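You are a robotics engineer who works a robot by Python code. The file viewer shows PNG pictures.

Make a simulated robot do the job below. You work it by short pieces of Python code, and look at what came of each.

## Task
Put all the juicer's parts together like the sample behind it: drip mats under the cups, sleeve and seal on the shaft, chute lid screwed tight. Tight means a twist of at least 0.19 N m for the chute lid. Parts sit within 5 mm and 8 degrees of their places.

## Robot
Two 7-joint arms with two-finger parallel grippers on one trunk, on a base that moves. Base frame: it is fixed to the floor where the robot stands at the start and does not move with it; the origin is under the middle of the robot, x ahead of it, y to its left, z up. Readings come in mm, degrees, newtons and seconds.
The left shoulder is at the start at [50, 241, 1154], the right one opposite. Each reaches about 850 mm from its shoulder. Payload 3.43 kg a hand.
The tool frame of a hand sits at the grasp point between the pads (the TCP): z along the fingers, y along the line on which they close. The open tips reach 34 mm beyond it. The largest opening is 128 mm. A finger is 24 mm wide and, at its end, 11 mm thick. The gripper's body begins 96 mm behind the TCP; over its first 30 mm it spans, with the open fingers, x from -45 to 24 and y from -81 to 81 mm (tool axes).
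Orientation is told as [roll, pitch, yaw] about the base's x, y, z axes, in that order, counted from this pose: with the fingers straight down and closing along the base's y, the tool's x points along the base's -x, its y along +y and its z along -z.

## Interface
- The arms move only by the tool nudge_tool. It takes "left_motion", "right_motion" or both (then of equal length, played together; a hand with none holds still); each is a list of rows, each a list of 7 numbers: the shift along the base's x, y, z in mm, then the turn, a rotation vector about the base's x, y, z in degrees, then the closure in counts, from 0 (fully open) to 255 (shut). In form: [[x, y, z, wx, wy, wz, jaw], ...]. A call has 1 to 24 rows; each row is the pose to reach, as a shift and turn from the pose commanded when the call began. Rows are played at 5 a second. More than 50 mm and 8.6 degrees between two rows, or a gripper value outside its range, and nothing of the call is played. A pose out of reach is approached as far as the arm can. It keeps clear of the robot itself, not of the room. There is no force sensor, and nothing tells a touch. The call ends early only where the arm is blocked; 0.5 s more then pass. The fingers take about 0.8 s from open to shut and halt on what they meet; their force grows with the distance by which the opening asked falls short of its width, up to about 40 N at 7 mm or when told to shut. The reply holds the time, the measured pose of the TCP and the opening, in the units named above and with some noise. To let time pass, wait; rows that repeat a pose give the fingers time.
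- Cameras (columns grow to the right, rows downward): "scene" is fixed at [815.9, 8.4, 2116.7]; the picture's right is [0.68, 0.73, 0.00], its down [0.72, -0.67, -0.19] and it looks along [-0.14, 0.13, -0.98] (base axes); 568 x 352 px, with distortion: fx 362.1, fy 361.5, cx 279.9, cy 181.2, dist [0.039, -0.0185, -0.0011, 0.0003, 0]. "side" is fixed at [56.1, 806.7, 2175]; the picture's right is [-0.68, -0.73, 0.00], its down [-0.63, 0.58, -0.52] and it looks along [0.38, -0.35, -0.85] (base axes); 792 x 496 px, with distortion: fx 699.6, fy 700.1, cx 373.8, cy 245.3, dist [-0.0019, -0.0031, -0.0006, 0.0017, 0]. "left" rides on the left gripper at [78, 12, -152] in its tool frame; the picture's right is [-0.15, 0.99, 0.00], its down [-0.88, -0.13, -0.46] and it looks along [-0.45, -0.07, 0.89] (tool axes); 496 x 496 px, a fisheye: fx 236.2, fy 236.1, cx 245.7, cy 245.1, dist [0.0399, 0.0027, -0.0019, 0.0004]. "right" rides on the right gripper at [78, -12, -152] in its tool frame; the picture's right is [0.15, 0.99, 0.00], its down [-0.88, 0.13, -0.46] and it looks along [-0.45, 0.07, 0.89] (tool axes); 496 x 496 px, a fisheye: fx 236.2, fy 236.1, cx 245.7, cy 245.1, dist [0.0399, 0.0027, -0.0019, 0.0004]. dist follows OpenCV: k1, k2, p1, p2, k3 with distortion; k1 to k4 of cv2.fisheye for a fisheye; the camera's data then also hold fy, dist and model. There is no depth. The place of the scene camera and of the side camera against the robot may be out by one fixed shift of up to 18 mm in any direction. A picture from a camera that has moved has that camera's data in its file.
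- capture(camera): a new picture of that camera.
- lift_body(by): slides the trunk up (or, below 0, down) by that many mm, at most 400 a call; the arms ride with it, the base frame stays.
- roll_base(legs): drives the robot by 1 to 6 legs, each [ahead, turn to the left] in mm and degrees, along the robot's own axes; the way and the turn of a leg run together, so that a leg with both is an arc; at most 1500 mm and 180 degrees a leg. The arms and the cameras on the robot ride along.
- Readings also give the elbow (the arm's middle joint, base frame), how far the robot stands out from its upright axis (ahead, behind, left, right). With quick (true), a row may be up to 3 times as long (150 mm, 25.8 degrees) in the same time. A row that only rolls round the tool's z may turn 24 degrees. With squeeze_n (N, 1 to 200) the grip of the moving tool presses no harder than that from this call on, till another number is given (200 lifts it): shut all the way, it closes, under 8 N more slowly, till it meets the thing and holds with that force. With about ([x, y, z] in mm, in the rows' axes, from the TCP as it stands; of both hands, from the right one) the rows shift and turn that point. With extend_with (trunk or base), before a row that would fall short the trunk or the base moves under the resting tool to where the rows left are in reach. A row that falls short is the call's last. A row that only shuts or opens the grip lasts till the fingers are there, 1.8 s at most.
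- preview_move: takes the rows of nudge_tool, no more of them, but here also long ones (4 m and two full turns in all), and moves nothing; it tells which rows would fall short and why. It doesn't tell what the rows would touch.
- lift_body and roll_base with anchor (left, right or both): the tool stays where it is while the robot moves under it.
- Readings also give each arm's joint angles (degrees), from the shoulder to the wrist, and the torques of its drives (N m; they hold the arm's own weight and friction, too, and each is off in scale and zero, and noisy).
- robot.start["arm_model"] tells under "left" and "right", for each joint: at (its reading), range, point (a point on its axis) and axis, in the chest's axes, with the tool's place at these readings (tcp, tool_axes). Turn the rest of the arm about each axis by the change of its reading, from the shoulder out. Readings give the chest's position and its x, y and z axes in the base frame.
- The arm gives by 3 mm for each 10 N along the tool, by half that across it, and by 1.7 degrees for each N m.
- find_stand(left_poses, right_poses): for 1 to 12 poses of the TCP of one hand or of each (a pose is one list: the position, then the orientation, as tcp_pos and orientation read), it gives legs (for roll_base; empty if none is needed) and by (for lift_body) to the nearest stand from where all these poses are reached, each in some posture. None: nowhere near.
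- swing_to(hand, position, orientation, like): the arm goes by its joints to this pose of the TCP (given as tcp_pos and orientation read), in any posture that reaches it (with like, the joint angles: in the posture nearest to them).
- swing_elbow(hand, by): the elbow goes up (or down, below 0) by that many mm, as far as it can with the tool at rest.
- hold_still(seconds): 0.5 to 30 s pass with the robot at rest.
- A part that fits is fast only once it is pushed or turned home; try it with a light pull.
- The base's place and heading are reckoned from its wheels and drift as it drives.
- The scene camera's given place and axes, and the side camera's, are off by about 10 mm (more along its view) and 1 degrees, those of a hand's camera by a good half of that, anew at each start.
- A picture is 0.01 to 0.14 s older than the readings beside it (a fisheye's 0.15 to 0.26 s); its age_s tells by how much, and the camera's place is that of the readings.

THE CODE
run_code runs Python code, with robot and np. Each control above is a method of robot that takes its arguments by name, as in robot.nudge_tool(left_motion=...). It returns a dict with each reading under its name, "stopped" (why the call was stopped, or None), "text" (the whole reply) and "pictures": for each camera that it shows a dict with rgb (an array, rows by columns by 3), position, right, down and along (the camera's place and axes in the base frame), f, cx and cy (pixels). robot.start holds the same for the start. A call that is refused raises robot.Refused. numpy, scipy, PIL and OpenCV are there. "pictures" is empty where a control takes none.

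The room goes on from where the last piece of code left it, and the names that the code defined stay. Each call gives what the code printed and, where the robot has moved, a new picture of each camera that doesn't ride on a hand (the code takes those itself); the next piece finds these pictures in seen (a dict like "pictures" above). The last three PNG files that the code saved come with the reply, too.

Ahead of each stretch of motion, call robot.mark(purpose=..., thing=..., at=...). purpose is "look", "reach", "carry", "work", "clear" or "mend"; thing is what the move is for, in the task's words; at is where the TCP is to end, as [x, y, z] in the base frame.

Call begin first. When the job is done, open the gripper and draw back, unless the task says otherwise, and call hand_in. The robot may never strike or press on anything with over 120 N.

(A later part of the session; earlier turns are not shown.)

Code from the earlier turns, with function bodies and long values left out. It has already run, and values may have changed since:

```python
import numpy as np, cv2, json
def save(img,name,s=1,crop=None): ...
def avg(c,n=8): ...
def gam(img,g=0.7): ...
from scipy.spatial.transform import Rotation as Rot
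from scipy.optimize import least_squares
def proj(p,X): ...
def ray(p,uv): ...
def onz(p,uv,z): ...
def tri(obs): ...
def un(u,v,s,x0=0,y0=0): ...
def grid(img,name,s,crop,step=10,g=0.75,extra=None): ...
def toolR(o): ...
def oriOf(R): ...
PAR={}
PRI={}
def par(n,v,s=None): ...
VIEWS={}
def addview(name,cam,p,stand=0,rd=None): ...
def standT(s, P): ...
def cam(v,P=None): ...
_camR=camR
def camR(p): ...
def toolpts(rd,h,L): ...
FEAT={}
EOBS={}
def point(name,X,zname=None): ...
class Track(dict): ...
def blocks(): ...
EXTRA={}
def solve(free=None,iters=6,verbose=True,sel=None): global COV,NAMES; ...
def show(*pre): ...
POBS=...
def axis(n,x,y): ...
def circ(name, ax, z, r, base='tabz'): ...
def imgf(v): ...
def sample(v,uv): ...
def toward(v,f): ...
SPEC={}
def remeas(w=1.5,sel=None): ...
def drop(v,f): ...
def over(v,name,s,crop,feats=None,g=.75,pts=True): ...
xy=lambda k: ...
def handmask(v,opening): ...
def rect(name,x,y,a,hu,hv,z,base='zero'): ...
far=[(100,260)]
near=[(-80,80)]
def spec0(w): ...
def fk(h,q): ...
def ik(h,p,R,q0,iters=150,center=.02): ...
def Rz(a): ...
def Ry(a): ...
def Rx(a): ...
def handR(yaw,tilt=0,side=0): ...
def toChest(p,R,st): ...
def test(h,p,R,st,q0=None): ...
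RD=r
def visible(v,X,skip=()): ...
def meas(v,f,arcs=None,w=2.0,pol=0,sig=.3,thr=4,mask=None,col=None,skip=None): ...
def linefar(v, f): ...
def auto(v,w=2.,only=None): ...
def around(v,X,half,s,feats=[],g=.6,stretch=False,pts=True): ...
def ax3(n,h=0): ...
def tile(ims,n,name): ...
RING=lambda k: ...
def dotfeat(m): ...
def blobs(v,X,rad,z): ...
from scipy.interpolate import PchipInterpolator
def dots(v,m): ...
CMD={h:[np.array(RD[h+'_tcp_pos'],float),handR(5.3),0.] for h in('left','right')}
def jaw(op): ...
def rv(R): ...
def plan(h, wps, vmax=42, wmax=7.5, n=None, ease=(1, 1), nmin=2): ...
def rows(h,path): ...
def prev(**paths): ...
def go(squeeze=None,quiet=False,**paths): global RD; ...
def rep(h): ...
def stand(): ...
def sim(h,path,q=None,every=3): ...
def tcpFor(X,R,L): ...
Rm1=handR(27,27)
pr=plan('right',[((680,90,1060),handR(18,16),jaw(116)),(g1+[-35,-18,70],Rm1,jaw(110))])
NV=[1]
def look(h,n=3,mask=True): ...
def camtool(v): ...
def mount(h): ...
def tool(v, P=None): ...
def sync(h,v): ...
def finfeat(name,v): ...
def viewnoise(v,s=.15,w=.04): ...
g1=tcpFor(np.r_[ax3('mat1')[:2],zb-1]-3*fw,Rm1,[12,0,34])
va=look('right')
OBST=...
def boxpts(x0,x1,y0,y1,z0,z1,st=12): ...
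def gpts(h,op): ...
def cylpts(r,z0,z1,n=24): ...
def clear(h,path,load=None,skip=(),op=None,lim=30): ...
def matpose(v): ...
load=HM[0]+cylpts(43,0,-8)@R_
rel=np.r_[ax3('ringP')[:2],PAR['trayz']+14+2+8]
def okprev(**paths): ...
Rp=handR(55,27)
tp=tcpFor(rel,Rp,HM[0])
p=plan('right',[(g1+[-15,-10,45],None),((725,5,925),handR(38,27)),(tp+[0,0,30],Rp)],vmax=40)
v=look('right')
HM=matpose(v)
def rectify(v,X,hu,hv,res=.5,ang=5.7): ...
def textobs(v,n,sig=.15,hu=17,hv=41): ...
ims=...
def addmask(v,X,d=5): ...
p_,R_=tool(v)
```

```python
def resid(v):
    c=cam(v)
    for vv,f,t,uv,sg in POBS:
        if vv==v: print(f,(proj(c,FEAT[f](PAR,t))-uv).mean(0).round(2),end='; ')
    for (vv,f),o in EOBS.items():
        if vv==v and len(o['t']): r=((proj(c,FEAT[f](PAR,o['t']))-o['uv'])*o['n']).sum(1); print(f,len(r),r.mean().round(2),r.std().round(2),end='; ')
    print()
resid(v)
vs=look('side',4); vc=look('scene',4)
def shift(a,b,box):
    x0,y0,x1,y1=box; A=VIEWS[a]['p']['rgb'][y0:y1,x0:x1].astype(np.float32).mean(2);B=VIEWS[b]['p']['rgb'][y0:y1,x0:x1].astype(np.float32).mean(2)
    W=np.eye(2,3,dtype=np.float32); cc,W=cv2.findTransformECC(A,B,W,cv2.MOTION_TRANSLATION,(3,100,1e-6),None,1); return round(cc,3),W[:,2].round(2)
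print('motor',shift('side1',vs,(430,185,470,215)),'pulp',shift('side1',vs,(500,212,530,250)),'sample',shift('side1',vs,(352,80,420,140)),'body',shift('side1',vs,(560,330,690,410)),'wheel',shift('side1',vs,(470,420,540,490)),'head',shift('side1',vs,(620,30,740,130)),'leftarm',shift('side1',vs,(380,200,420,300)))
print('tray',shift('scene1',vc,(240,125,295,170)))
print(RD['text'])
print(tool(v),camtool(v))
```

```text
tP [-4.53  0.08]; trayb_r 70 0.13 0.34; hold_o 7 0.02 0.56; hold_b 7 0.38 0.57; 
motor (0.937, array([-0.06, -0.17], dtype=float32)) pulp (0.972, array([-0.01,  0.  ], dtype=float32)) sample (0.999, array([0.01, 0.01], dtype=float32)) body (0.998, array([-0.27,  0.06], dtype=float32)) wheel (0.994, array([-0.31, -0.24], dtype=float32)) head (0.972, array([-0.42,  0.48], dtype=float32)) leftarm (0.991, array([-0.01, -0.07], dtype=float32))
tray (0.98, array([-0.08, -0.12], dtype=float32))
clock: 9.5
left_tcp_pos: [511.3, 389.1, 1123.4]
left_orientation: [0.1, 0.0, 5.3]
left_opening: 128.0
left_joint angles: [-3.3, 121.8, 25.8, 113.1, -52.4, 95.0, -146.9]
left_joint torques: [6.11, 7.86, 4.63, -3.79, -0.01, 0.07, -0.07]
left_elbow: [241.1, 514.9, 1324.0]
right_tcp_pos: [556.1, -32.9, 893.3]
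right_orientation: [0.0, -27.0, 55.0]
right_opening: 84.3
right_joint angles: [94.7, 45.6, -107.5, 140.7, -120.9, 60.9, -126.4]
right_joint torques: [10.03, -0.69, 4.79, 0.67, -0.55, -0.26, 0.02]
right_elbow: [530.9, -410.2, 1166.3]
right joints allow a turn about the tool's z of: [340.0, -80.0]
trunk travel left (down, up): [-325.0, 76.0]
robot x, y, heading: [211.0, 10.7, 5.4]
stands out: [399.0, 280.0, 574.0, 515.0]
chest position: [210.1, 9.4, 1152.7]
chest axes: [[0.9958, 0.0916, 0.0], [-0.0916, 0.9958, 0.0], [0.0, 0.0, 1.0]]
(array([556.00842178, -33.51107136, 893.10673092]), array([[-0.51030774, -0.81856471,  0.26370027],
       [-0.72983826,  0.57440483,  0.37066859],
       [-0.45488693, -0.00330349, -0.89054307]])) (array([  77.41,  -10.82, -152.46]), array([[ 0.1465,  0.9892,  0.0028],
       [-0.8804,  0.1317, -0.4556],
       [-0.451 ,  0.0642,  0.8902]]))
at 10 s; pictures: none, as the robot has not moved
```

```python
st=stand(); pp,RR,_,_=fk('right',RD['right_joint angles']); print('fk',Rz(st[2])@pp+[st[0],st[1],st[3]],RD['right_tcp_pos'])
def loosen(v,s,w):
    for a in 'xyz': PRI[f'{v}_d{a}']=(0,s); PRI[f'{v}_w{a}']=(0,w)
loosen(v,10,2)
for f in('trayb_r','hold_o','hold_b','lid_t','trayb_n','tray_f'): drop(v,f)
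solve(iters=10)
textobs(v,'tP')
meas(v,'trayb_r',[(.08,.92)],2.5,sig=.5);meas(v,'trayb_n',[(.05,.3)],2.5,sig=.5);meas(v,'tray_f',[(.85,.97)],2.5);meas(v,'hold_o',far,2.5,-1);meas(v,'hold_b',near,2.5,-1);meas(v,'lid_t',[(100,260)],3,1,skip=())
POBS.append((v,'p_stray_nl',0,un(336,691,3,0,20),1.));POBS.append((v,'p_sleeve',0,un(177,553,3,0,20),1.));POBS.append((v,'p_tray_nl',0,un(1176,802,3,0,20),1.));POBS.append((v,'p_tab_nl',0,un(1222,920,3,0,20),1.))
solve();remeas(1.5,lambda a,b:a==v);solve(); resid(v); show(v)
over(v,'a.png',3,(0,20,496,380),['ringP_it','ringP_ot','trayb_n','trayb_r','tray_f','hold_o','hold_i','hold_b','lid_t','stray_n','stray_l','push_b','push_fl','str_o','mot_b'],g=.6)
```

```text
fk [556.77976835 -32.89729242 892.63304469] [556.1, -32.9, 893.3]
{'scene0': 0.2, 'side0': 0.22, 'left0': 0.21, 'right0': 0.23, 'left1': 0.21, 'right1': 0.23, 'right2': 0.22, 'right3': 0.25, 'side1': 0.38, 'right4': 0.0} step 0.001
{'scene0': 0.21, 'side0': 0.22, 'left0': 0.22, 'right0': 0.22, 'left1': 0.21, 'right1': 0.24, 'right2': 0.22, 'right3': 0.25, 'side1': 0.34, 'right4': 0.24} step 0.172
{'scene0': 0.21, 'side0': 0.22, 'left0': 0.22, 'right0': 0.22, 'left1': 0.21, 'right1': 0.24, 'right2': 0.22, 'right3': 0.25, 'side1': 0.29, 'right4': 0.22} step 0.033
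tP [ 0.11 -0.08]; p_stray_nl [-1.45  2.58]; p_sleeve [ 0.16 -0.03]; p_tray_nl [-1.25 -0.79]; p_tab_nl [-1.66 -0.23]; trayb_r 40 0.13 1.02; trayb_n 69 -0.01 0.28; tray_f 22 0.06 0.05; hold_o 5 0.95 0.05; hold_b 21 0.22 0.43; 
right4_dx=4.9(1.3) right4_wx=0.7(0.2) right4_dy=-1.9(0.9) right4_wy=-0.2(0.3) right4_dz=-2.5(1.1) right4_wz=0.1(0.2)
at 10 s; pictures: a.png
```

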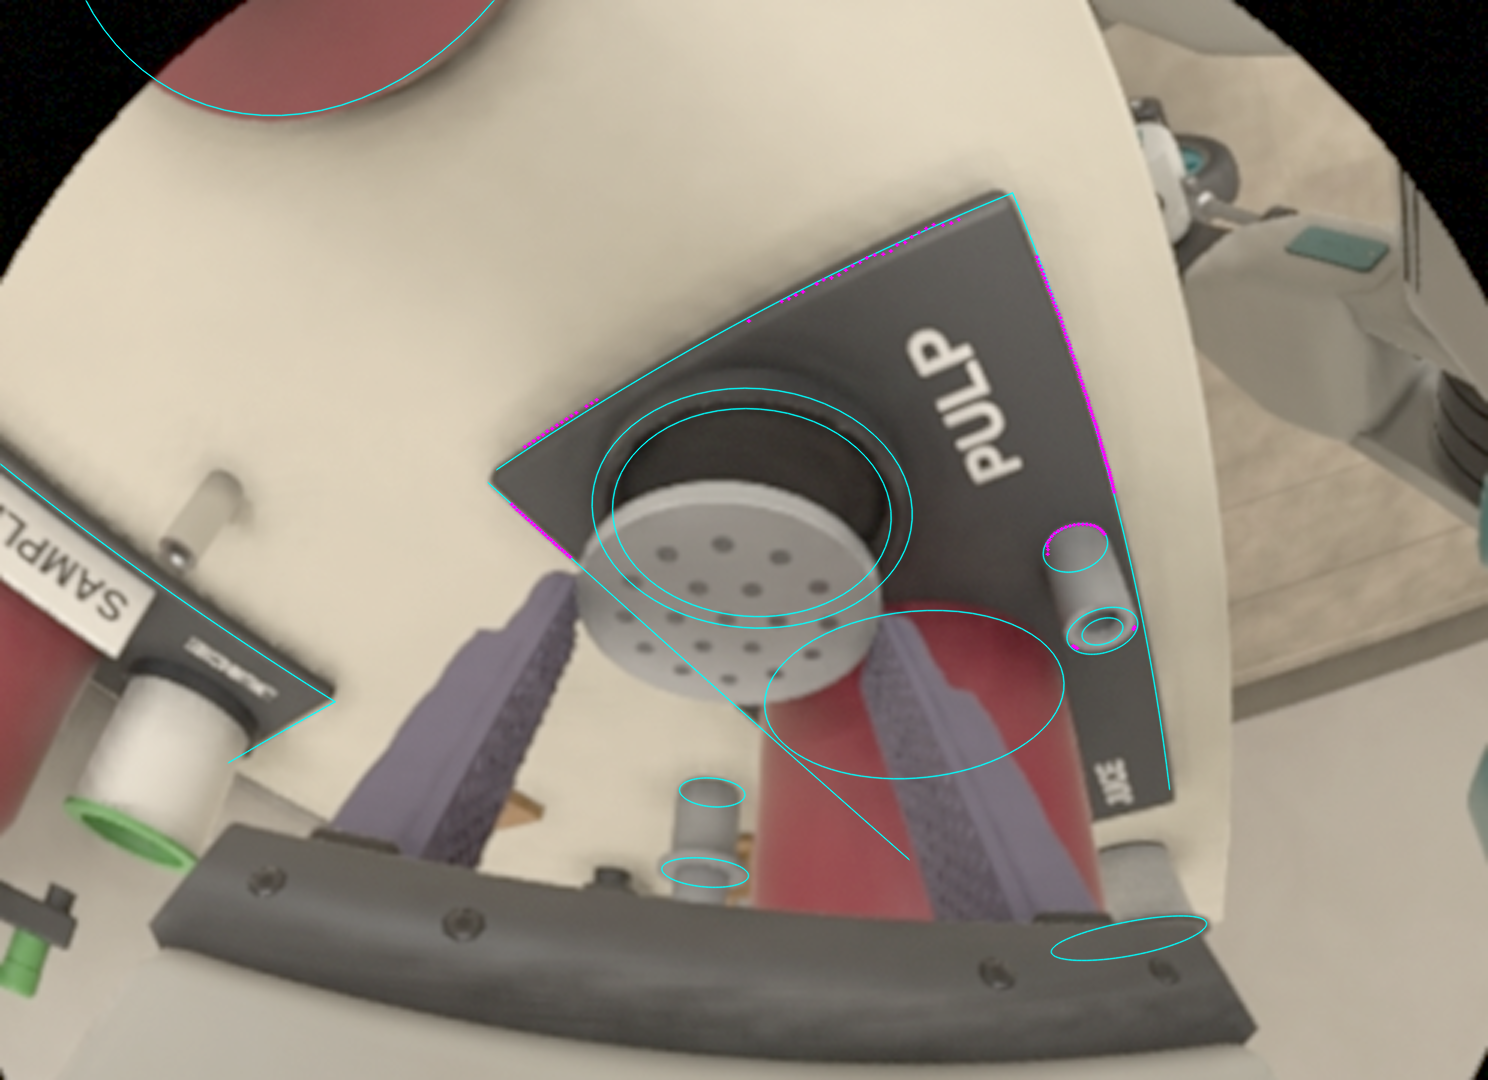

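```python
par('fin_x',0,3); PRI['fin_z']=(33,4)
def finfeat(name,v,op=None):
    def fn(P,t):
        t=np.atleast_2d(t); p,R=tool(v,P); y=P['fin_y'] if op is None else op/2
        return p+np.c_[P['fin_x']+t[:,0]*P['fin_w'],t[:,1]*(y+t[:,2]),np.full(len(t),P['fin_z'])]@R.T
    FEAT[name]=fn
finfeat('finL0','left0');finfeat('finR0','right0')
# rounded box silhouettes
par('bev',2.5,1); par('bias',0,.5)
def trayedge(v,nm,s,arcs,w=2,sig=.3):
    C={'n':((-1,-1),(-1,1)),'l':((-1,1),(1,1)),'f':((1,1),(1,-1)),'r':((1,-1),(-1,-1))}[s]; p0,p1=np.array(C[0]),np.array(C[1]); out=np.r_[(p0+p1)/2,0]
    o=cam(v)['position']; A=Rz(PAR[nm+'_a']); mid=np.array([PAR[nm+'_x'],PAR[nm+'_y'],PAR['trayz']])+A@(out*[PAR['tray_hu'],PAR['tray_hv'],0])
    d=A.T@(o-mid); a,b=d@out,d[2]; nn=np.hypot(a,b); nrm=(out*b-np.array([0,0,a]))/nn; top=a<0
    def fn(P,t):
        t=np.atleast_1d(t)[:,None]; q=np.c_[(p0+(p1-p0)*t)*[P['tray_hu']-P['bev'],P['tray_hv']-P['bev']],np.zeros(len(t))]+nrm*P['bev']
        z=P['trayz']-P['bev'] if top else P['tabz']+P['bev']
        return q@Rz(P[nm+'_a']).T+[P[nm+'_x'],P[nm+'_y'],z]
    f=f'{nm}.{s}@{v}'; FEAT[f]=fn
    # brighter outside
    q=proj(cam(v),fn(PAR,[.5,.501])); dd=q[1]-q[0]; n=np.array([-dd[1],dd[0]]); pol=np.sign(n@(proj(cam(v),fn(PAR,.5)+A@nrm)[0]-q[0]))
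    meas(v,f,arcs,w,pol=pol,sig=sig,thr=12,skip=()); return f
for (vv,f) in list(EOBS):
    if f.startswith(('tray','stray')):
        arcs=SPEC[vv,f]['arcs']; drop(vv,f); nm='stray' if f.startswith('stray') else 'tray'
        if nm=='stray' and (f[-1] in 'fr' or (f[-1]=='n' and vv!='right2')): continue
        trayedge(vv,nm,f[-1],arcs or [(.08,.92)],3)
trayedge(v,'stray','n',[(.8,.97)],3)
POBS[:]=[o for o in POBS if not(o[1].startswith(('p_tray','p_stray','p_tab')) )]+[(a,b,c,d,2.) for a,b,c,d,e in POBS if b.startswith(('p_tray','p_stray','p_tab'))]
for vv in('scene0','side0'): 
    for f in('mot_t',): drop(vv,f)
for vv in('left0','right0'): drop(vv,'mot_b')
solve(); tile([textobs(v,'tJ',.3),textobs(v,'tS',.3,hu=14)],2,'b.png'); remeas(1.5); solve(); resid(v); show(v,'fin','right_','left_','tabz','tray','bev')
saveP=dict(PAR)
loosen(v,.3,.05); solve(iters=12); remeas(1.5); solve(); resid(v); show(v,'fin','right_','left_','tabz','tray','bev','st0')
for vv in('right0','right1','right2','right3','left0','left1'): resid(vv)
```

```text
{'scene0': 0.19, 'side0': 0.23, 'left0': 0.21, 'right0': 0.22, 'left1': 0.23, 'right1': 0.23, 'right2': 0.25, 'right3': 0.28, 'side1': 0.24, 'right4': 0.09} step 0.007
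{'scene0': 0.19, 'side0': 0.24, 'left0': 0.21, 'right0': 0.21, 'left1': 0.23, 'right1': 0.23, 'right2': 0.26, 'right3': 0.28, 'side1': 0.32, 'right4': 0.09} step 0.016
tP [-0.02  0.04]; p_sleeve [ 0.39 -0.08]; p_stray_nl [-0.89  3.35]; p_tray_nl [0.03 0.75]; p_tab_nl [0.19 1.06]; tJ [-0.15 -0.09]; tS [0.29 0.11]; hold_o 23 0.1 0.09; hold_b 20 0.18 0.39; tray.r@right4 70 -0.02 0.06; tray.n@right4 69 -0.03 0.09; tray.f@right4 19 0.05 0.05; stray.n@right4 29 0.07 0.33; 
right4_dx=3.6(1.0) right4_wx=0.1(0.2) right4_dy=0.9(0.8) right4_wy=-0.0(0.1) right4_dz=0.4(0.7) right4_wz=-0.4(0.1)
fin_z=33.1(1.5) fin_w=11.7(0.2) fin_y=65.3(0.4) fin_x=-0.1(1.2)
right_tx=3.3(0.4) right_rx=-0.0(0.1) right_ty=-2.7(1.3) right_ry=0.1(0.1) right_tz=-4.5(1.1) right_rz=0.1(0.1)
left_tx=0.0(0.4) left_rx=-0.1(0.1) left_ty=-3.0(1.4) left_ry=0.2(0.1) left_tz=-1.6(1.0) left_rz=0.3(0.1)
tabz=802.4(1.5)
trayz=814.0(1.5) tray_x=530.4(1.2) tray_y=107.6(0.5) tray_a=5.5(0.1) tray_hu=92.2(0.2) tray_hv=189.8(0.3) trayb_x=0.0 trayb_y=0.0 trayb_a=0.0 trayb_hu=91.7 trayb_hv=188.9 trayb_h=1.1
bev=4.6(0.5)
{'scene0': 0.2, 'side0': 0.23, 'left0': 0.23, 'right0': 0.22, 'left1': 0.23, 'right1': 0.23, 'right2': 0.25, 'right3': 0.22, 'side1': 0.29, 'right4': 0.13} step 0.001
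{'scene0': 0.2, 'side0': 0.23, 'left0': 0.22, 'right0': 0.21, 'left1': 0.22, 'right1': 0.22, 'right2': 0.25, 'right3': 0.22, 'side1': 0.33, 'right4': 0.12} step 0.013
tP [-0.03  0.07]; p_sleeve [ 0.19 -0.12]; p_stray_nl [-1.13  3.16]; p_tray_nl [-0.32  0.95]; p_tab_nl [-0.36  1.36]; tJ [-0.56  0.1 ]; tS [-0.07 -0.17]; hold_o 24 0.13 0.16; hold_b 19 0.08 0.2; tray.r@right4 70 0.0 0.16; tray.n@right4 69 0.02 0.08; tray.f@right4 19 0.06 0.07; stray.n@right4 29 0.06 0.3; 
right4_dx=0.5(0.3) right4_wx=0.1(0.0) right4_dy=0.3(0.3) right4_wy=-0.0(0.0) right4_dz=0.2(0.2) right4_wz=-0.1(0.0)
fin_z=36.7(1.4) fin_w=11.8(0.2) fin_y=65.8(0.4) fin_x=4.0(0.8)
right_tx=3.0(0.4) right_rx=-0.0(0.1) right_ty=-8.3(0.9) right_ry=-0.0(0.0) right_tz=-4.7(0.8) right_rz=0.2(0.1)
left_tx=-0.2(0.4) left_rx=-0.2(0.1) left_ty=-8.4(1.0) left_ry=0.2(0.1) left_tz=-0.8(0.8) left_rz=0.4(0.1)
tabz=796.3(1.2)
trayz=807.9(1.1) tray_x=526.7(0.6) tray_y=105.5(0.4) tray_a=5.4(0.1) tray_hu=92.8(0.2) tray_hv=191.0(0.2) trayb_x=0.0 trayb_y=0.0 trayb_a=0.0 trayb_hu=91.7 trayb_hv=188.9 trayb_h=1.1
bev=4.3(0.5)
st0_x=0.0(0.4) st0_y=-1.7(0.4) st0_a=-0.2(0.0)
p_strainer [0.12 0.12]; p_yplug [-0.16  0.35]; p_seal [-0.08  0.25]; p_holder [-0.15  0.35]; p_shaft [-0.1   0.18]; p_gplug [-0.03  0.38]; finR0 [1.14 0.65]; finR0 [1.24 0.51]; finR0 [1.92 0.33]; finR0 [ 2.24 -0.11]; tP [-0.65 -0.1 ]; p_tray_nl [0.4  0.78]; p_tray_nr [0.23 0.6 ]; p_tray_fr [0.19 0.38]; p_tab_nl [0.39 0.78]; p_tab_nr [-0.31  1.16]; sieve_o 9 -0.0 0.08; str_o 41 -0.03 0.08; str_i 29 0.02 0.28; yplug_t 1 -0.02 0.0; lid_t 10 -0.04 0.12; seal_o 8 0.03 0.07; plate_l 13 0.09 0.09; plate_f 17 -0.12 0.36; plate_r 13 0.31 0.15; ringP_ib 28 -0.07 0.19; ringP_it 28 0.32 0.16; ringP_ob 32 0.24 0.37; ringP_ot 30 -0.1 0.24; hold_o 11 -0.16 0.16; tray.r@right0 40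 -0.09 0.14; tray.f@right0 27 -0.1 0.12; tray.n@right0 55 -0.0 0.15; 
p_holder [-0.25  0.11]; p_shaft [-0.12  0.14]; p_lid [-0.48  0.18]; p_ysp [-0.29  0.4 ]; mat1_dots [0.1  0.03]; tP [0.32 0.  ]; tJ [-0.29 -0.1 ]; tS [0.53 0.16]; p_tray_nl [ 1.13 -0.08]; p_tray_fl [-0.06  0.2 ]; p_tray_nr [ 0.36 -0.41]; p_tray_fr [-0.02 -0.  ]; p_tab_nl [ 1.15 -0.69]; p_tab_nr [-0.4  -0.44]; p_stray_nl [0.16 0.43]; sieve_o 32 -0.05 0.15; sieve_i 20 -0.27 0.28; str_o 51 -0.08 0.13; str_i 41 0.4 0.14; wcup_t 28 0.14 0.12; bcup_t 19 -0.1 0.18; bcup_b 17 -0.17 0.18; seal_o 11 0.01 0.18; lid_t 48 0.01 0.08; cage_t 29 0.0 0.21; cage_b 31 0.05 0.14; plate_l 25 0.18 0.11; plate_f 26 0.23 0.17; ringP_ib 34 0.2 0.22; ringP_it 30 -0.38 0.13; ringP_ob 28 -0.62 0.28; ringP_ot 40 0.12 0.36; ringJ_ib 31 0.29 0.46; ringJ_it 20 0.18 0.27; ringJ_ob 17 -0.17 0.41; ringJ_ot 20 0.17 0.27; hold_o 14 -0.12 0.13; tray.l@right1 48 -0.04 0.2; tray.f@right1 21 -0.02 0.13; tray.r@right1 52 0.02 0.13; tray.n@right1 70 0.02 0.13; 
mat1_dots [-0.05  0.02]; mat2_dots [ 0.05 -0.19]; tS [-0.16 -0.19]; gplug_t 69 -0.05 0.61; mat1_t 70 -0.02 0.37; stray.l@right2 19 -0.0 0.13; stray.n@right2 32 -0.01 0.09; 
mat2_dots [0.01 0.1 ]; 
p_strainer [0.09 0.33]; p_wcup [-0.03  0.12]; p_yplug [-0.12 -0.04]; p_lid [0.13 0.07]; p_holder [ 0.5  -0.32]; p_auger [ 1.16 -0.17]; finL0 [-0.65 -0.38]; finL0 [ 0.23 -0.56]; finL0 [-0.16 -0.01]; finL0 [-0.41  0.03]; tJ [ 0.23 -0.13]; p_tray_nl [-0.07  0.95]; p_tray_fl [0.4  0.33]; p_tray_nr [-0.32  0.39]; p_tab_nl [0.23 1.01]; p_tab_nr [-0.04  0.36]; sieve_o 15 0.21 0.15; str_o 61 0.02 0.09; str_i 24 -0.18 0.71; yplug_t 15 0.11 0.39; lid_t 16 0.17 0.12; str_hole 22 0.04 0.12; wcup_t 4 -0.09 0.05; bcup_b 11 0.3 0.03; ringJ_ib 32 0.07 0.2; ringJ_it 31 0.38 0.35; ringJ_ob 30 0.42 0.17; ringJ_ot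 36 -0.15 0.4; tray.f@left0 27 -0.11 0.07; tray.r@left0 21 -0.14 0.08; tray.l@left0 48 -0.09 0.25; tray.n@left0 54 -0.04 0.08; 
p_holder [-0.31  0.04]; p_brush [-0.47  1.25]; p_ysp [0.16 0.83]; tJ [ 0.   -0.01]; p_tray_nl [-1.36 -0.95]; p_tray_fl [ 0.21 -0.32]; p_tray_nr [-0.95  0.12]; p_tab_nl [-0.25 -0.66]; sieve_o 52 -0.03 0.45; sieve_i 38 0.05 0.25; str_o 70 0.13 0.11; str_i 65 -0.07 0.11; wcup_t 50 -0.34 0.37; bcup_t 13 0.58 0.14; bcup_b 13 0.1 0.09; lid_t 16 0.07 0.09; cage_t 9 -0.14 0.32; cage_b 32 0.1 0.33; plate_f 20 -0.03 0.18; plate_r 20 0.08 0.35; ringJ_ib 37 0.34 0.32; ringJ_it 38 -0.29 0.37; ringJ_ob 24 0.04 0.22; ringJ_ot 38 -0.01 0.53; hold_o 11 -0.35 0.2; tray.n@left1 70 -0.02 0.13; tray.f@left1 21 0.01 0.14; tray.r@left1 18 -0.24 0.03; tray.l@left1 59 -0.04 0.24;
at 10 s; pictures: b.png
```

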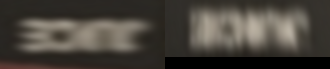

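```python
for i in range(3):
    r=robot.capture(camera='right'); p=r['pictures']['right']; addview('tmp','right',p,1,None)
    print(p['age_s'],p['position'],p['along'],r['taken'],shift(v,'tmp',(290,120,350,190)))
VIEWS.pop('tmp'); print(VIEWS[v]['p']['position'],VIEWS[v]['p']['age_s'])
```

```text
0.234 [ 485.7 -152.3  994. ] [ 0.4097  0.6971 -0.5884]  (1.0, array([ 0., -0.], dtype=float32))
0.234 [ 485.7 -152.3  994. ] [ 0.4097  0.6971 -0.5884]  (1.0, array([ 0., -0.], dtype=float32))
0.234 [ 485.7 -152.3  994. ] [ 0.4097  0.6971 -0.5884]  (1.0, array([ 0., -0.], dtype=float32))
[ 485.7 -152.3  994. ] 0.234
at 10 s; pictures: none, as the robot has not moved
```

```python
MOUNT={h:mount(h) for h in('left','right')}; print(MOUNT['right'][0])
def fuse(v,cmd=None):
    V=VIEWS[v];h=V['cam']; V.setdefault('p_raw',V['p']); t,Rc=MOUNT[h]
    Ra=_camR(V['p_raw']).T@Rc; pa=np.array(V['p_raw']['position'])-Ra@t
    ps=[pa,np.array(V['rd'][h+'_tcp_pos'])]; Rs=[Ra,toolR(V['rd'][h+'_orientation'])]; w=[.8,1]
    if cmd is not None: Rs.append(cmd[1]); ps.append(np.mean(ps,0)); w.append(1.)
    R=Rot.from_matrix(np.array(Rs)).mean(w).as_matrix(); p=np.average(ps,0,w)
    V['p']=dict(V['p_raw']); V['p']['position']=p+R@t; V['R']=Rc@R.T
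def cam(v,P=None):
    P=P or PAR; V=VIEWS[v]; c=V['cam']; p=dict(V['p']); R=V['R']
    t=np.array([P[f'{c}_t{a}'] for a in 'xyz']); w=np.radians([P[f'{c}_r{a}'] for a in 'xyz'])
    pos=np.array(p['position'])+R.T@t; Rn=cv2.Rodrigues(w)[0].T@R
    if f'{v}_dx' in P:
        d=np.array([P[f'{v}_d{a}'] for a in 'xyz']); w=np.array([P[f'{v}_w{a}'] for a in 'xyz'])
        if 'lag' in V: d=d+P[v+'_lag']*V['lag'][0]; w=w+P[v+'_lag']*V['lag'][1]
        pos=pos+d; Rn=Rn@cv2.Rodrigues(np.radians(w))[0].T
    if c in('left','right'):
        A,b=standT(V['stand'],P); pos=A@pos+b; Rn=Rn@A.T
    p['position']=pos; p['right'],p['down'],p['along']=Rn; p['R']=Rn
    return p
def setlag(v,a,b):
    t=MOUNT[VIEWS[v]['cam']][0]; VIEWS[v]['lag']=((a[0]+a[1]@t)-(b[0]+b[1]@t),rv(a[1]@b[1].T)); par(v+'_lag',.2,.15); print(VIEWS[v]['lag'])
for vv,cm in[('left0',handR(0)),('right0',handR(0)),('left1',handR(5.27)),('right1',handR(5.27)),('right2',Rm1),('right3',Rm1),('right4',Rp)]:
    fuse(vv,(None,cm)); loosen(vv,.3,.05)
loosen('right4',.5,.08);loosen('right2',.5,.08)
setlag('right4',p[-2],p[-1]); setlag('right2',pr[-2],pr[-1])
VIEWS['left1']['stand']=VIEWS['right1']['stand']='a'; par('sta_x',0,1.5);par('sta_y',0,.4);par('sta_a',0,.05)
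PRI['fin_x']=(0,.7);PRI['fin_z']=(33,2)
solve(iters=12); remeas(1.5); solve(); resid(v); show(v,'right2','fin','right_','left_','tabz','tray','bev','st0','sta','ring','J_','mat')
over(v,'a.png',5,(140,50,400,280),['ringP_it','ringP_ot','hold_o','hold_i'],g=.45)
```

```text
[  76.97857402  -11.14986306 -152.24399415]
Traceback (most recent call last):
  File "code27", line 27, in <module>
    setlag('right4',p[-2],p[-1]); setlag('right2',pr[-2],pr[-1])
                    ~^^^^
KeyError: -2
at 10 s; pictures: none, as the robot has not moved
```

```python
keep=CMD['right']; CMD['right']=[g1,Rm1,jaw(76)]
pth=plan('right',[(g1+[-15,-10,45],None),((725,5,925),handR(38,27)),(tp+[0,0,30],Rp)],vmax=40); CMD['right']=keep
setlag('right4',pth[-2],pth[-1]); setlag('right2',pr[-2],pr[-1])
VIEWS['left1']['stand']=VIEWS['right1']['stand']='a'; par('sta_x',0,1.5);par('sta_y',0,.4);par('sta_a',0,.05)
PRI['fin_x']=(0,.7);PRI['fin_z']=(33,2)
solve(iters=12); remeas(1.5); solve(); resid(v); show(v,'right2','fin','right_','left_','tabz','tray','bev','st0','sta','ring','J_','mat')
over(v,'a.png',5,(140,50,400,280),['ringP_it','ringP_ot','hold_o','hold_i'],g=.45)
```

```text
(array([10.02100165,  1.83864915,  4.10566241]), array([ 9.22310268e-16, -2.08854767e-15, -1.29206570e+00]))
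(array([-8.15718908,  0.07959685, 12.60367289]), array([-0.3229223 ,  0.55855969, -0.54073049]))
{'scene0': 0.19, 'side0': 0.24, 'left0': 0.2, 'right0': 0.21, 'left1': 0.23, 'right1': 0.23, 'right2': 0.24, 'right3': 0.19, 'side1': 0.3, 'right4': 0.08} step 0.001
{'scene0': 0.19, 'side0': 0.24, 'left0': 0.2, 'right0': 0.21, 'left1': 0.23, 'right1': 0.23, 'right2': 0.24, 'right3': 0.19, 'side1': 0.31, 'right4': 0.09} step 0.008
tP [0.   0.04]; p_sleeve [ 0.39 -0.08]; p_stray_nl [-0.91  3.46]; p_tray_nl [-0.02  0.75]; p_tab_nl [0.09 1.08]; tJ [-0.2  -0.08]; tS [0.25 0.2 ]; hold_o 23 0.1 0.09; hold_b 20 0.15 0.33; tray.r@right4 70 -0.01 0.06; tray.n@right4 69 -0.01 0.08; tray.f@right4 19 0.07 0.06; stray.n@right4 30 0.08 0.3; 
right4_dx=0.1(0.5) right4_wx=0.0(0.1) right4_dy=0.1(0.4) right4_wy=-0.0(0.1) right4_dz=-0.1(0.4) right4_wz=-0.0(0.1) right4_lag=0.3(0.1)
right2_dx=-0.1(0.4) right2_wx=-0.0(0.1) right2_dy=-0.4(0.4) right2_wy=0.2(0.1) right2_dz=-0.5(0.4) right2_wz=-0.0(0.1) right2_lag=0.1(0.1)
fin_z=33.6(1.4) fin_w=11.7(0.2) fin_y=65.1(0.4) fin_x=-0.0(0.6)
right_tx=3.7(0.5) right_rx=-0.1(0.1) right_ty=-3.0(1.0) right_ry=0.1(0.1) right_tz=-3.8(1.2) right_rz=0.1(0.1)
left_tx=-0.4(0.5) left_rx=-0.1(0.1) left_ty=-2.7(1.0) left_ry=0.2(0.1) left_tz=-0.6(1.2) left_rz=0.3(0.1)
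tabz=802.2(1.4)
trayz=814.0(1.4) tray_x=529.4(0.9) tray_y=107.6(0.6) tray_a=5.5(0.1) tray_hu=92.0(0.2) tray_hv=189.4(0.3) trayb_x=0.0 trayb_y=0.0 trayb_a=0.0 trayb_hu=91.7 trayb_hv=188.9 trayb_h=1.1
bev=4.4(0.5)
st0_x=0.7(1.0) st0_y=-1.2(0.6) st0_a=-0.2(0.1)
sta_x=-1.4(0.8) sta_y=0.0(0.4) sta_a=0.0(0.0)
ringJ_x=534.8(0.9) ringJ_y=243.0(0.5) ringP_x=560.3(0.9) ringP_y=-26.8(0.7) ringJ_t_h=20.0 ringJ_t_r=51.0 ring_ri=42.6(0.2) ring_ro=51.0(0.3) ring_h=14.7(0.4)
J_x=546.2 J_y=108.7
mat1_x=861.2(0.8) mat1_y=141.9(0.6) mat2_x=965.9(0.9) mat2_y=151.9(0.6) mat1_t_h=16.7(0.5) mat1_t_r=42.4(0.2) mat1_a=5.5(0.5) mat2_a=5.4(0.5) mat1_b_h=10.0
at 10 s; pictures: a.png
```

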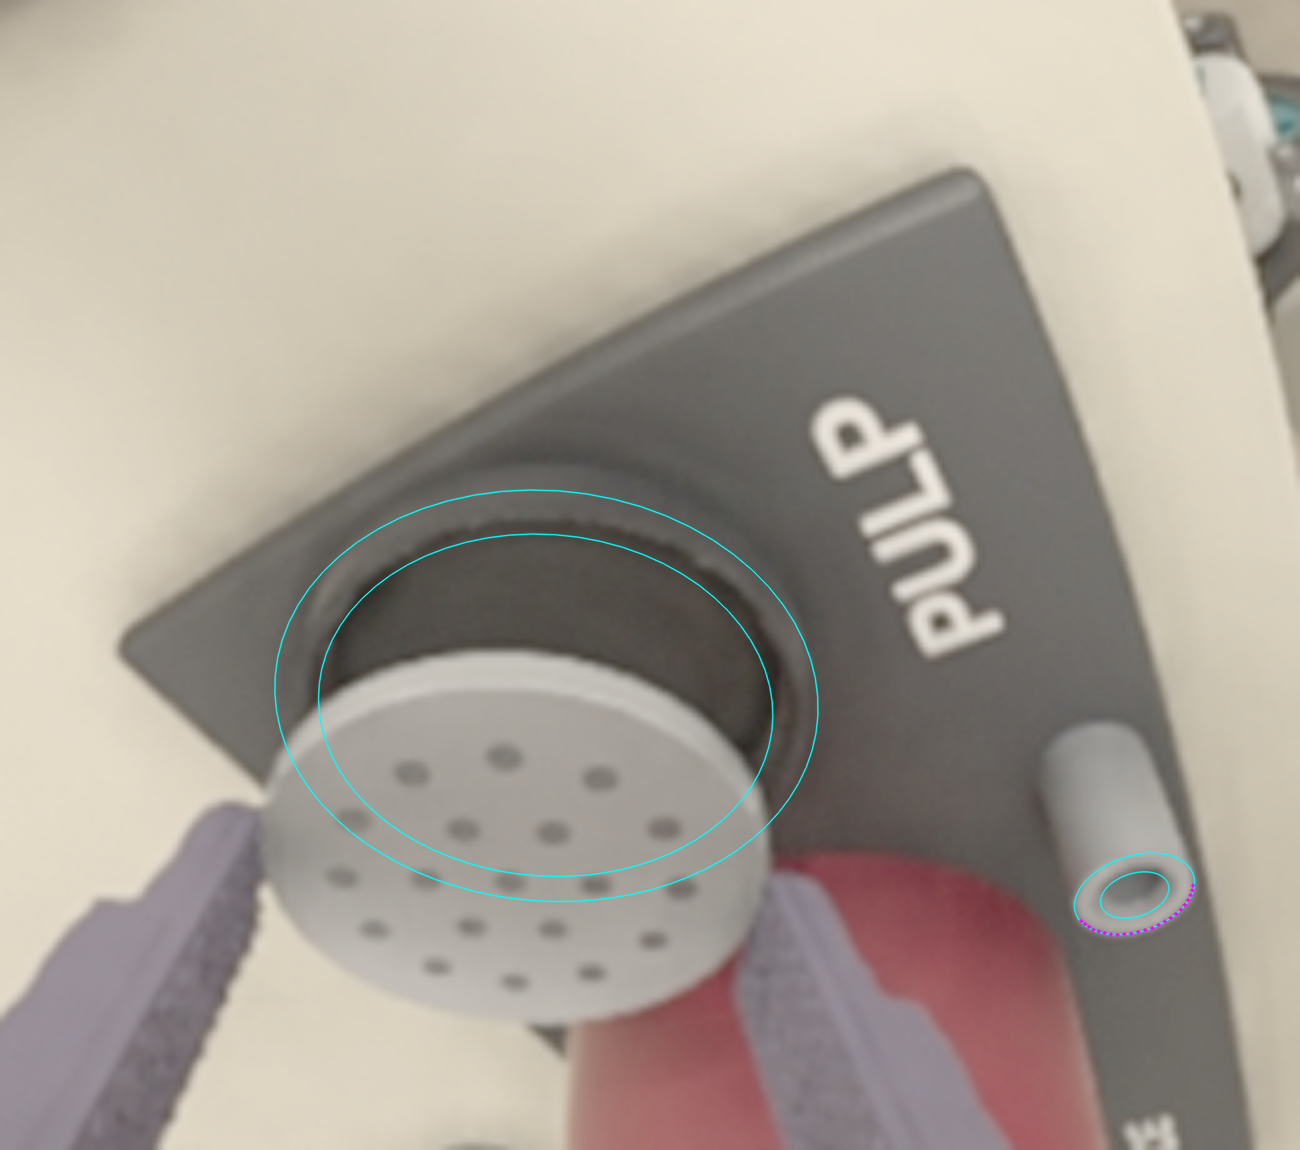

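```python
par('ring_d',135,3)
def _sym(P):
    a=np.radians(P['tray_a']); e=np.array([-np.sin(a),np.cos(a)]); J=np.array([P['J_x'],P['J_y']]); T=np.array([P['tray_x'],P['tray_y']])
    return np.r_[np.array([P['ringJ_x'],P['ringJ_y']])-J-P['ring_d']*e,np.array([P['ringP_x'],P['ringP_y']])-J+P['ring_d']*e,np.array([P['plate_x'],P['plate_y']])-J,(J-T)@e,(P['plate_a']-P['tray_a'])*3]/.1
EXTRA['sym']=_sym
par('lip_r',44.5,2);par('lip_h',12,2)
for k in('ringJ','ringP'): circ(k+'_lip',k,'lip_h','lip_r','trayz')
for (vv,f) in list(EOBS):
    if f[:4]=='ring' and f[-3:] in('_ib','_it','_ob','_ot'): SPEC[vv,f]['sig']=1.
meas(v,'ringP_lip',[(-75,75)],2.5,1,thr=2,sig=.4)
remeas(1.5); solve(); remeas(1.5); solve(); resid(v); show('ring','lip','J_','trayz','tabz')
over(v,'a.png',8,(180,120,320,240),['ringP_lip'],g=.4)
p_,R_=tool(v); c=cam(v)
def camInTool(h,P=None):
    P=P or PAR; t,Rc=MOUNT[h]; dt=np.array([P[f'{h}_t{a}'] for a in 'xyz']); w=np.radians([P[f'{h}_r{a}'] for a in 'xyz'])
    return t+Rc.T@dt,cv2.Rodrigues(w)[0].T@Rc
def toolAt(v,P=None):
    # tool pose at the moment of the picture (with its lag)
    c=cam(v,P); t,Rc=camInTool(VIEWS[v]['cam'],P); R=c['R'].T@Rc; return c['position']-R@t,R
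def matpose(v):
    p,R=toolAt(v); c=cam(v); Xw=p+R@HM[0]; uv,W=blobs(v,Xw,36,Xw[2]); best=None
    rr=np.r_[0,[PAR['dot_r1']]*6,[PAR['dot_r2']]*12]; aa=np.r_[0,np.arange(6)*60,np.arange(12)*30]
    for a0 in range(0,60,5):
        M=np.c_[rr*np.cos(np.radians(aa+a0)),rr*np.sin(np.radians(aa+a0)),np.zeros(19)]; D=np.linalg.norm((W-W.mean(0))[:,None]-M[None],axis=2)
        if best is None or D.min(1).sum()<best[0]: best=(D.min(1).sum(),M,D.argmin(1))
    M=best[1][best[2]]; s=least_squares(lambda x:(proj(c,x[:3]+M@Rot.from_rotvec(x[3:]).as_matrix().T)-uv).ravel(),np.r_[W.mean(0),0,0,0],loss='soft_l1',f_scale=.3)
    n=Rot.from_rotvec(s.x[3:]).as_matrix()[:,2]; print('n dots',len(uv),'rms',np.std(s.fun).round(2),'world',s.x[:3].round(1),n.round(3),'tool',(R.T@(s.x[:3]-p)).round(1),(R.T@n).round(3))
    return R.T@(s.x[:3]-p),R.T@n
mk=VIEWS[v].pop('mask'); HM=matpose(va); matpose(v); VIEWS[v]['mask']=mk
print(tool(v)[0]-CMD['right'][0])
```

```text
{'scene0': 0.18, 'side0': 0.22, 'left0': 0.18, 'right0': 0.17, 'left1': 0.2, 'right1': 0.18, 'right2': 0.24, 'right3': 0.19, 'side1': 0.2, 'right4': 0.1} step 0.01
{'scene0': 0.19, 'side0': 0.22, 'left0': 0.18, 'right0': 0.17, 'left1': 0.2, 'right1': 0.19, 'right2': 0.24, 'right3': 0.19, 'side1': 0.2, 'right4': 0.11} step 0.009
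tP [-0.    0.03]; p_sleeve [ 0.42 -0.05]; p_stray_nl [-0.88  3.51]; p_tray_nl [0.   0.76]; p_tab_nl [0.13 1.07]; tJ [-0.16 -0.07]; tS [0.28 0.24]; hold_o 23 0.11 0.09; hold_b 21 0.19 0.42; tray.r@right4 70 -0.01 0.06; tray.n@right4 69 -0.01 0.08; tray.f@right4 19 0.09 0.06; stray.n@right4 30 0.08 0.31; ringP_lip 69 0.01 0.53; 
ringJ_x=533.5(0.9) ringJ_y=243.6(0.6) ringP_x=559.2(0.8) ringP_y=-25.7(0.7) ringJ_t_h=20.0 ringJ_t_r=51.0 ring_ri=43.5(0.3) ring_ro=50.2(0.3) ring_h=15.0(0.7) ring_d=135.3(0.3)
lip_r=45.4(0.3) lip_h=12.7(0.7)
J_x=546.3(0.8) J_y=109.0(0.5)
trayz=814.1(1.4)
tabz=802.3(1.4)
n dots 19 rms 0.11 world [861.4 142.2 818.8] [-0.005  0.002  1.   ] tool [ 6.1  0.2 29.6] [-0.452  0.005 -0.892]
n dots 19 rms 0.29 world [564.3 -26.9 865.6] [ 0.004 -0.003  1.   ] tool [ 6.2 -0.3 29.1] [-0.455 -0.006 -0.891]
[0.41710501 0.09432445 0.30007626]
at 10 s; pictures: a.png
```

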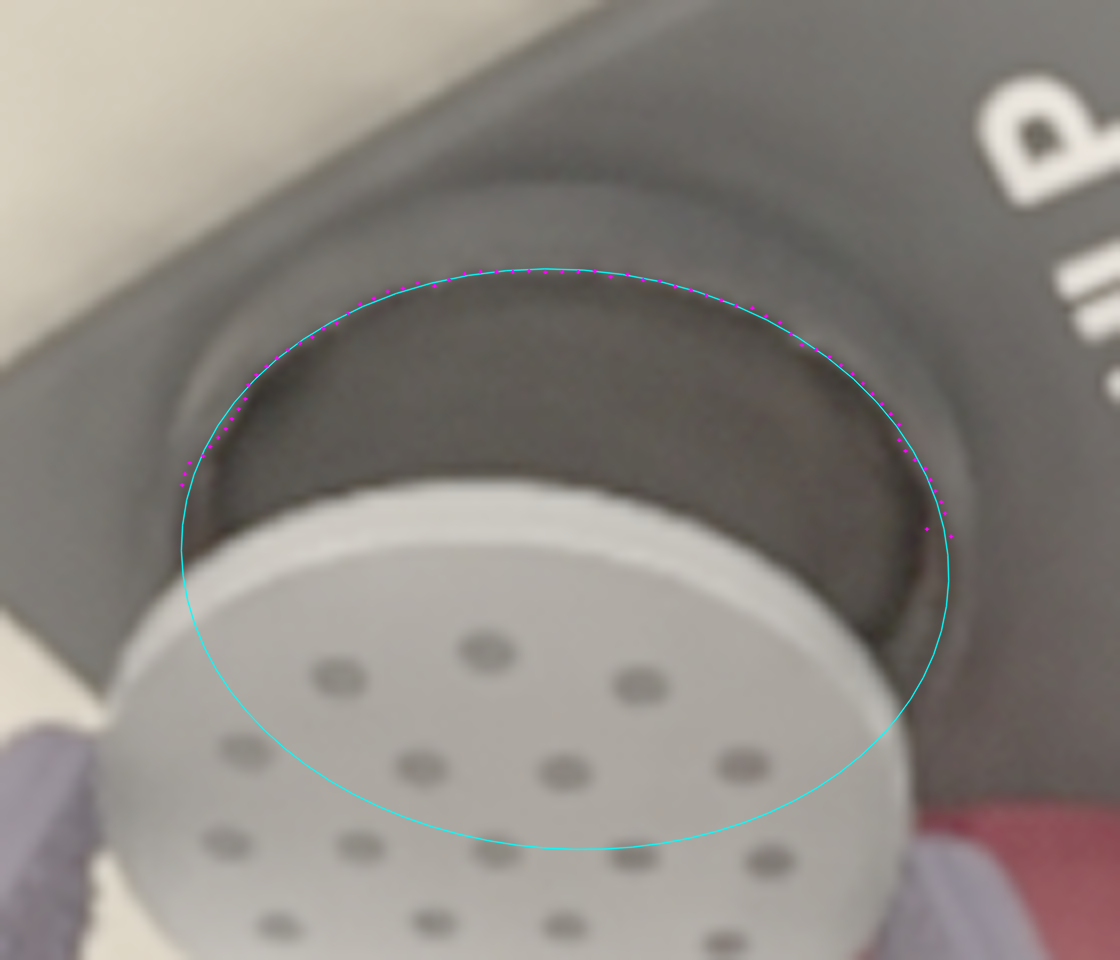

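```python
import inspect
def plan(h,wps,vmax=42,wmax=7.5,n=None,ein=(.45,),eout=(.7,.33,.06),start=None):
    p0,Rc,j0=start or CMD[h]; Pp=[p0];Rs=[Rc];Js=[j0]
    for w in wps:
        Pp.append(np.array(w[0],float)); Rs.append(Rs[-1] if len(w)<2 or w[1] is None else w[1]); Js.append(Js[-1] if len(w)<3 or w[2] is None else w[2])
    d=[max(np.linalg.norm(Pp[i+1]-Pp[i])/vmax,np.linalg.norm(rv(Rs[i+1]@Rs[i].T))/wmax,.05) for i in range(len(wps))]
    s=np.r_[0,np.cumsum(d)]; Q=np.array([Rot.from_matrix(R).as_quat() for R in Rs])
    for i in range(1,len(Q)):
        if Q[i]@Q[i-1]<0: Q[i]*=-1
    f=PchipInterpolator(s,np.c_[np.array(Pp),Q,Js]); ss=np.linspace(0,s[-1],400); Y=f(ss); RR=Rot.from_quat(Y[:,3:7])
    dl=np.maximum(np.linalg.norm(np.diff(Y[:,:3],axis=0),axis=1)/vmax,np.degrees((RR[1:]*RR[:-1].inv()).magnitude())/wmax)+1e-6; Lc=np.r_[0,np.cumsum(dl)]
    k=0
    while sum(ein)+k+sum(eout)<Lc[-1] or (n is not None and len(ein)+k+len(eout)<n) or len(ein)+k+len(eout)==0: k+=1
    w=np.r_[ein,np.ones(k),eout]; Y=f(np.interp(np.cumsum(w)/w.sum()*Lc[-1],Lc,ss))
    return [(y[:3],Rot.from_quat(y[3:7]).as_matrix(),float(np.clip(y[7],0,255))) for y in Y]
def grip(path,op,h=None): 
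    a=path[-1] if path else CMD[h]; return list(path)+[(a[0],a[1],jaw(op))]
def then(h,path,wps,**k): return list(path)+plan(h,wps,start=list(path[-1]),**k)
def look(h,n=3,cmd=True):
    NV[0]+=1; v=f'{h}{NV[0]}'; addview(v,h,avg(h,n),1,RD)
    if h in('left','right'):
        viewnoise(v,.35,.06); fuse(v,CMD[h] if cmd else None); handmask(v,RD[h+'_opening'])
        print(v,'tool-cmd',(tool(v)[0]-CMD[h][0]).round(2),rv(tool(v)[1]@CMD[h][1].T).round(2))
    return v
HM=(np.array([6.1,0,29.4]),HM[1])
tp=tcpFor(np.r_[ax3('ringP')[:2],833.5],Rp,HM[0])-[.4,.1,.3]; print(tp)
robot.mark(purpose='carry',thing='drip mat',at=tp.round(1).tolist())
go(right=plan('right',[(tp,Rp)],vmax=18))
up=tp+[-8,-25,70]
robot.mark(purpose='clear',thing='drip mat',at=up.round(1).tolist())
go(right=then('right',grip([],102,'right'),[(up,Rp)]))
v=look('right')
axis('matP',*ax3('ringP')[:2]); circ('matP_t','matP',8,'mat1_t_r','trayz')
over(v,'a.png',4,(100,40,420,300),['ringP_lip','matP_t'],g=.6)
```

```text
[554.24686307 -32.29255915 862.16493386]
right t 10.8 pos [554.5 -33.  862.8] err [ 0.3 -0.7  0.6] [-0. -0.  0.] open 84.3 q [89.9, 44.7, -110.1, 139.3, -128.1, 59.9, -124.8] elbow [534.4, -407.5, 1145.8] tq [9.98, 0.26, 4.5, 1.68, -0.51, -0.06, 0.0] chest [210.1, 9.4, 1152.7]
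right t 12.3 pos [549.4 -49.6 912.4] err [  3.2   7.7 -19.8] [ 0.1 -0.1 -0.1] open 102.5 q [98.9, 50.1, -107.2, 144.3, -116.4, 61.0, -128.4] elbow [510.9, -433.1, 1177.4] tq [10.07, -0.99, 5.25, 0.43, -0.43, -0.19, 0.05] chest [209.9, 9.2, 1152.4]
right7 tool-cmd [  2.8    6.88 -20.19] [ 0.04 -0.02 -0.06]
at 12 s; pictures: scene, side, a.png
```

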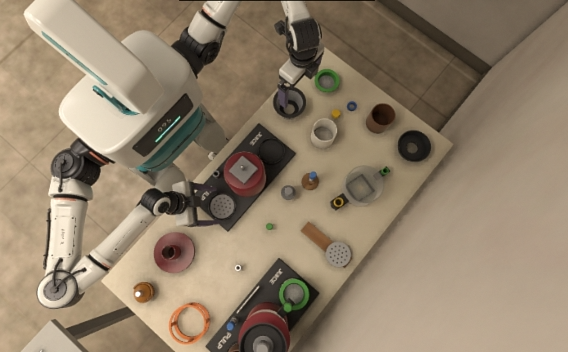

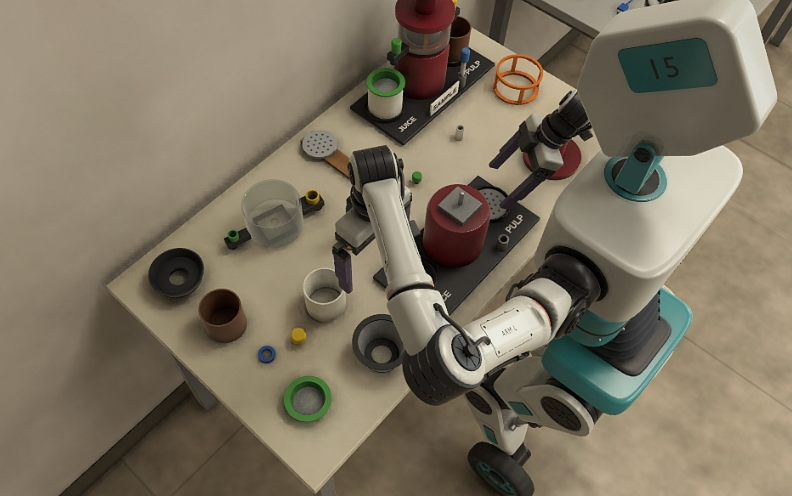

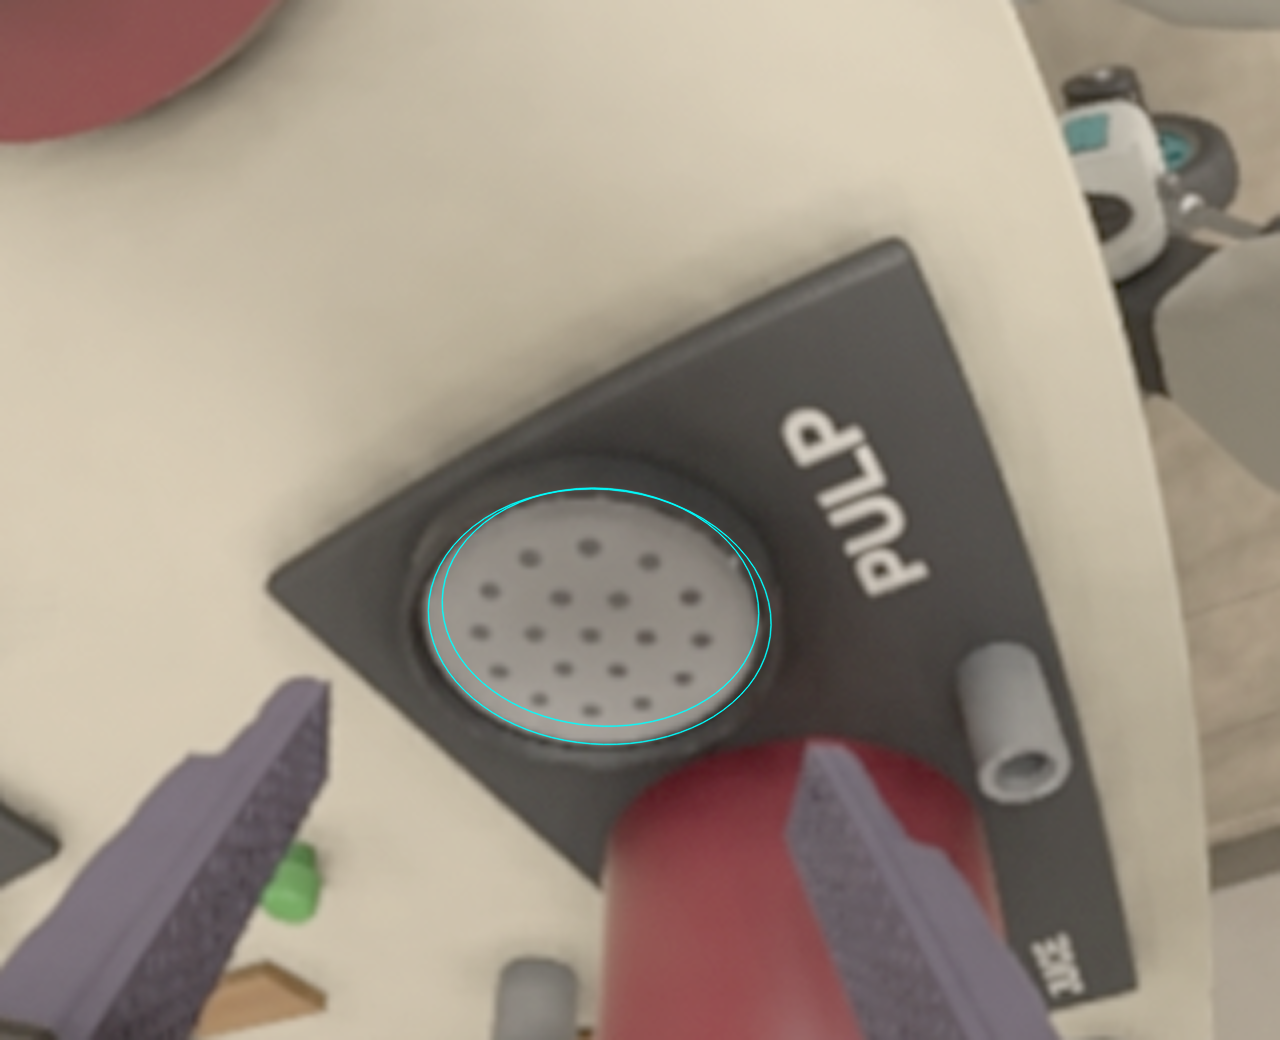

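```python
print(RD['text'][:600])
def lagview(v,d,w=(0,0,0)):
    VIEWS[v]['lag']=(np.array(d,float),np.array(w,float)); par(v+'_lag',.2,.3)
lagview(v,(1.1,3.5,-10))
textobs(v,'tP'); solve(verbose=False)
def trayall(v,spec,w=2.5):
    for s,a in spec.items(): trayedge(v,'tray',s,a,w)
trayall(v,{'r':[(.08,.92)],'n':[(.05,.3)],'f':[(.85,.97)]}); meas(v,'hold_o',far,2.5,-1)
solve(); resid(v); show(v)
def matworld(v,X0):
    global HM
    k=HM; p,R=toolAt(v); HM=(R.T@(X0-p),None); o=matpose(v); HM=k; return p+R@o[0]
matworld(v,np.r_[ax3('ringP')[:2],823]); print(ax3('ringP'),PAR['trayz'])
tile([over(v,None,7,(190,140,310,250),['ringP_lip','matP_t'],g=.6),around(look('side'),ax3('ringP',20),32,12,g=.6)],2,'a.png')
```

```text
clock: 12.3
left_tcp_pos: [511.1, 389.0, 1123.5]
left_orientation: [0.1, 0.0, 5.3]
left_opening: 128.0
left_joint angles: [-3.3, 121.8, 25.8, 113.0, -52.4, 95.0, -146.9]
left_joint torques: [5.91, 8.13, 4.92, -3.86, 0.06, 0.07, -0.05]
left_elbow: [241.1, 514.9, 1324.0]
right_tcp_pos: [549.4, -49.6, 912.4]
right_orientation: [0.0, -27.1, 54.9]
right_opening: 102.5
right_joint angles: [98.9, 50.1, -107.2, 144.3, -116.4, 61.0, -128.4]
right_joint torques: [10.07, -0.99, 5.25, 0.43, -0.43, -0.19, 0.05]
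right_elbow: [510.9, -433.1, 1177.4]
right hand out of reach, approached as far as the arm can: 
{'scene0': 0.19, 'side0': 0.21, 'left0': 0.18, 'right0': 0.17, 'left1': 0.2, 'right1': 0.19, 'right2': 0.25, 'right3': 0.19, 'side1': 0.2, 'right4': 0.11, 'right7': 0.07} step 0.009
tP [-0.05 -0.06]; tray.r@right7 70 0.03 0.07; tray.n@right7 62 0.01 0.07; tray.f@right7 28 0.04 0.05; hold_o 21 0.04 0.12; 
right7_dx=-0.1(0.3) right7_wx=0.0(0.1) right7_dy=0.3(0.3) right7_wy=0.0(0.1) right7_dz=-0.0(0.3) right7_wz=0.0(0.1) right7_lag=1.0(0.1)
n dots 19 rms 0.07 world [560.4 -25.4 822.1] [0.005 0.004 1.   ] tool [15.6  3.6 82.2] [-0.46  -0.    -0.888]
[559.98285928 -25.62879479 801.84069983] 813.5686737413341
at 12 s; pictures: a.png
```

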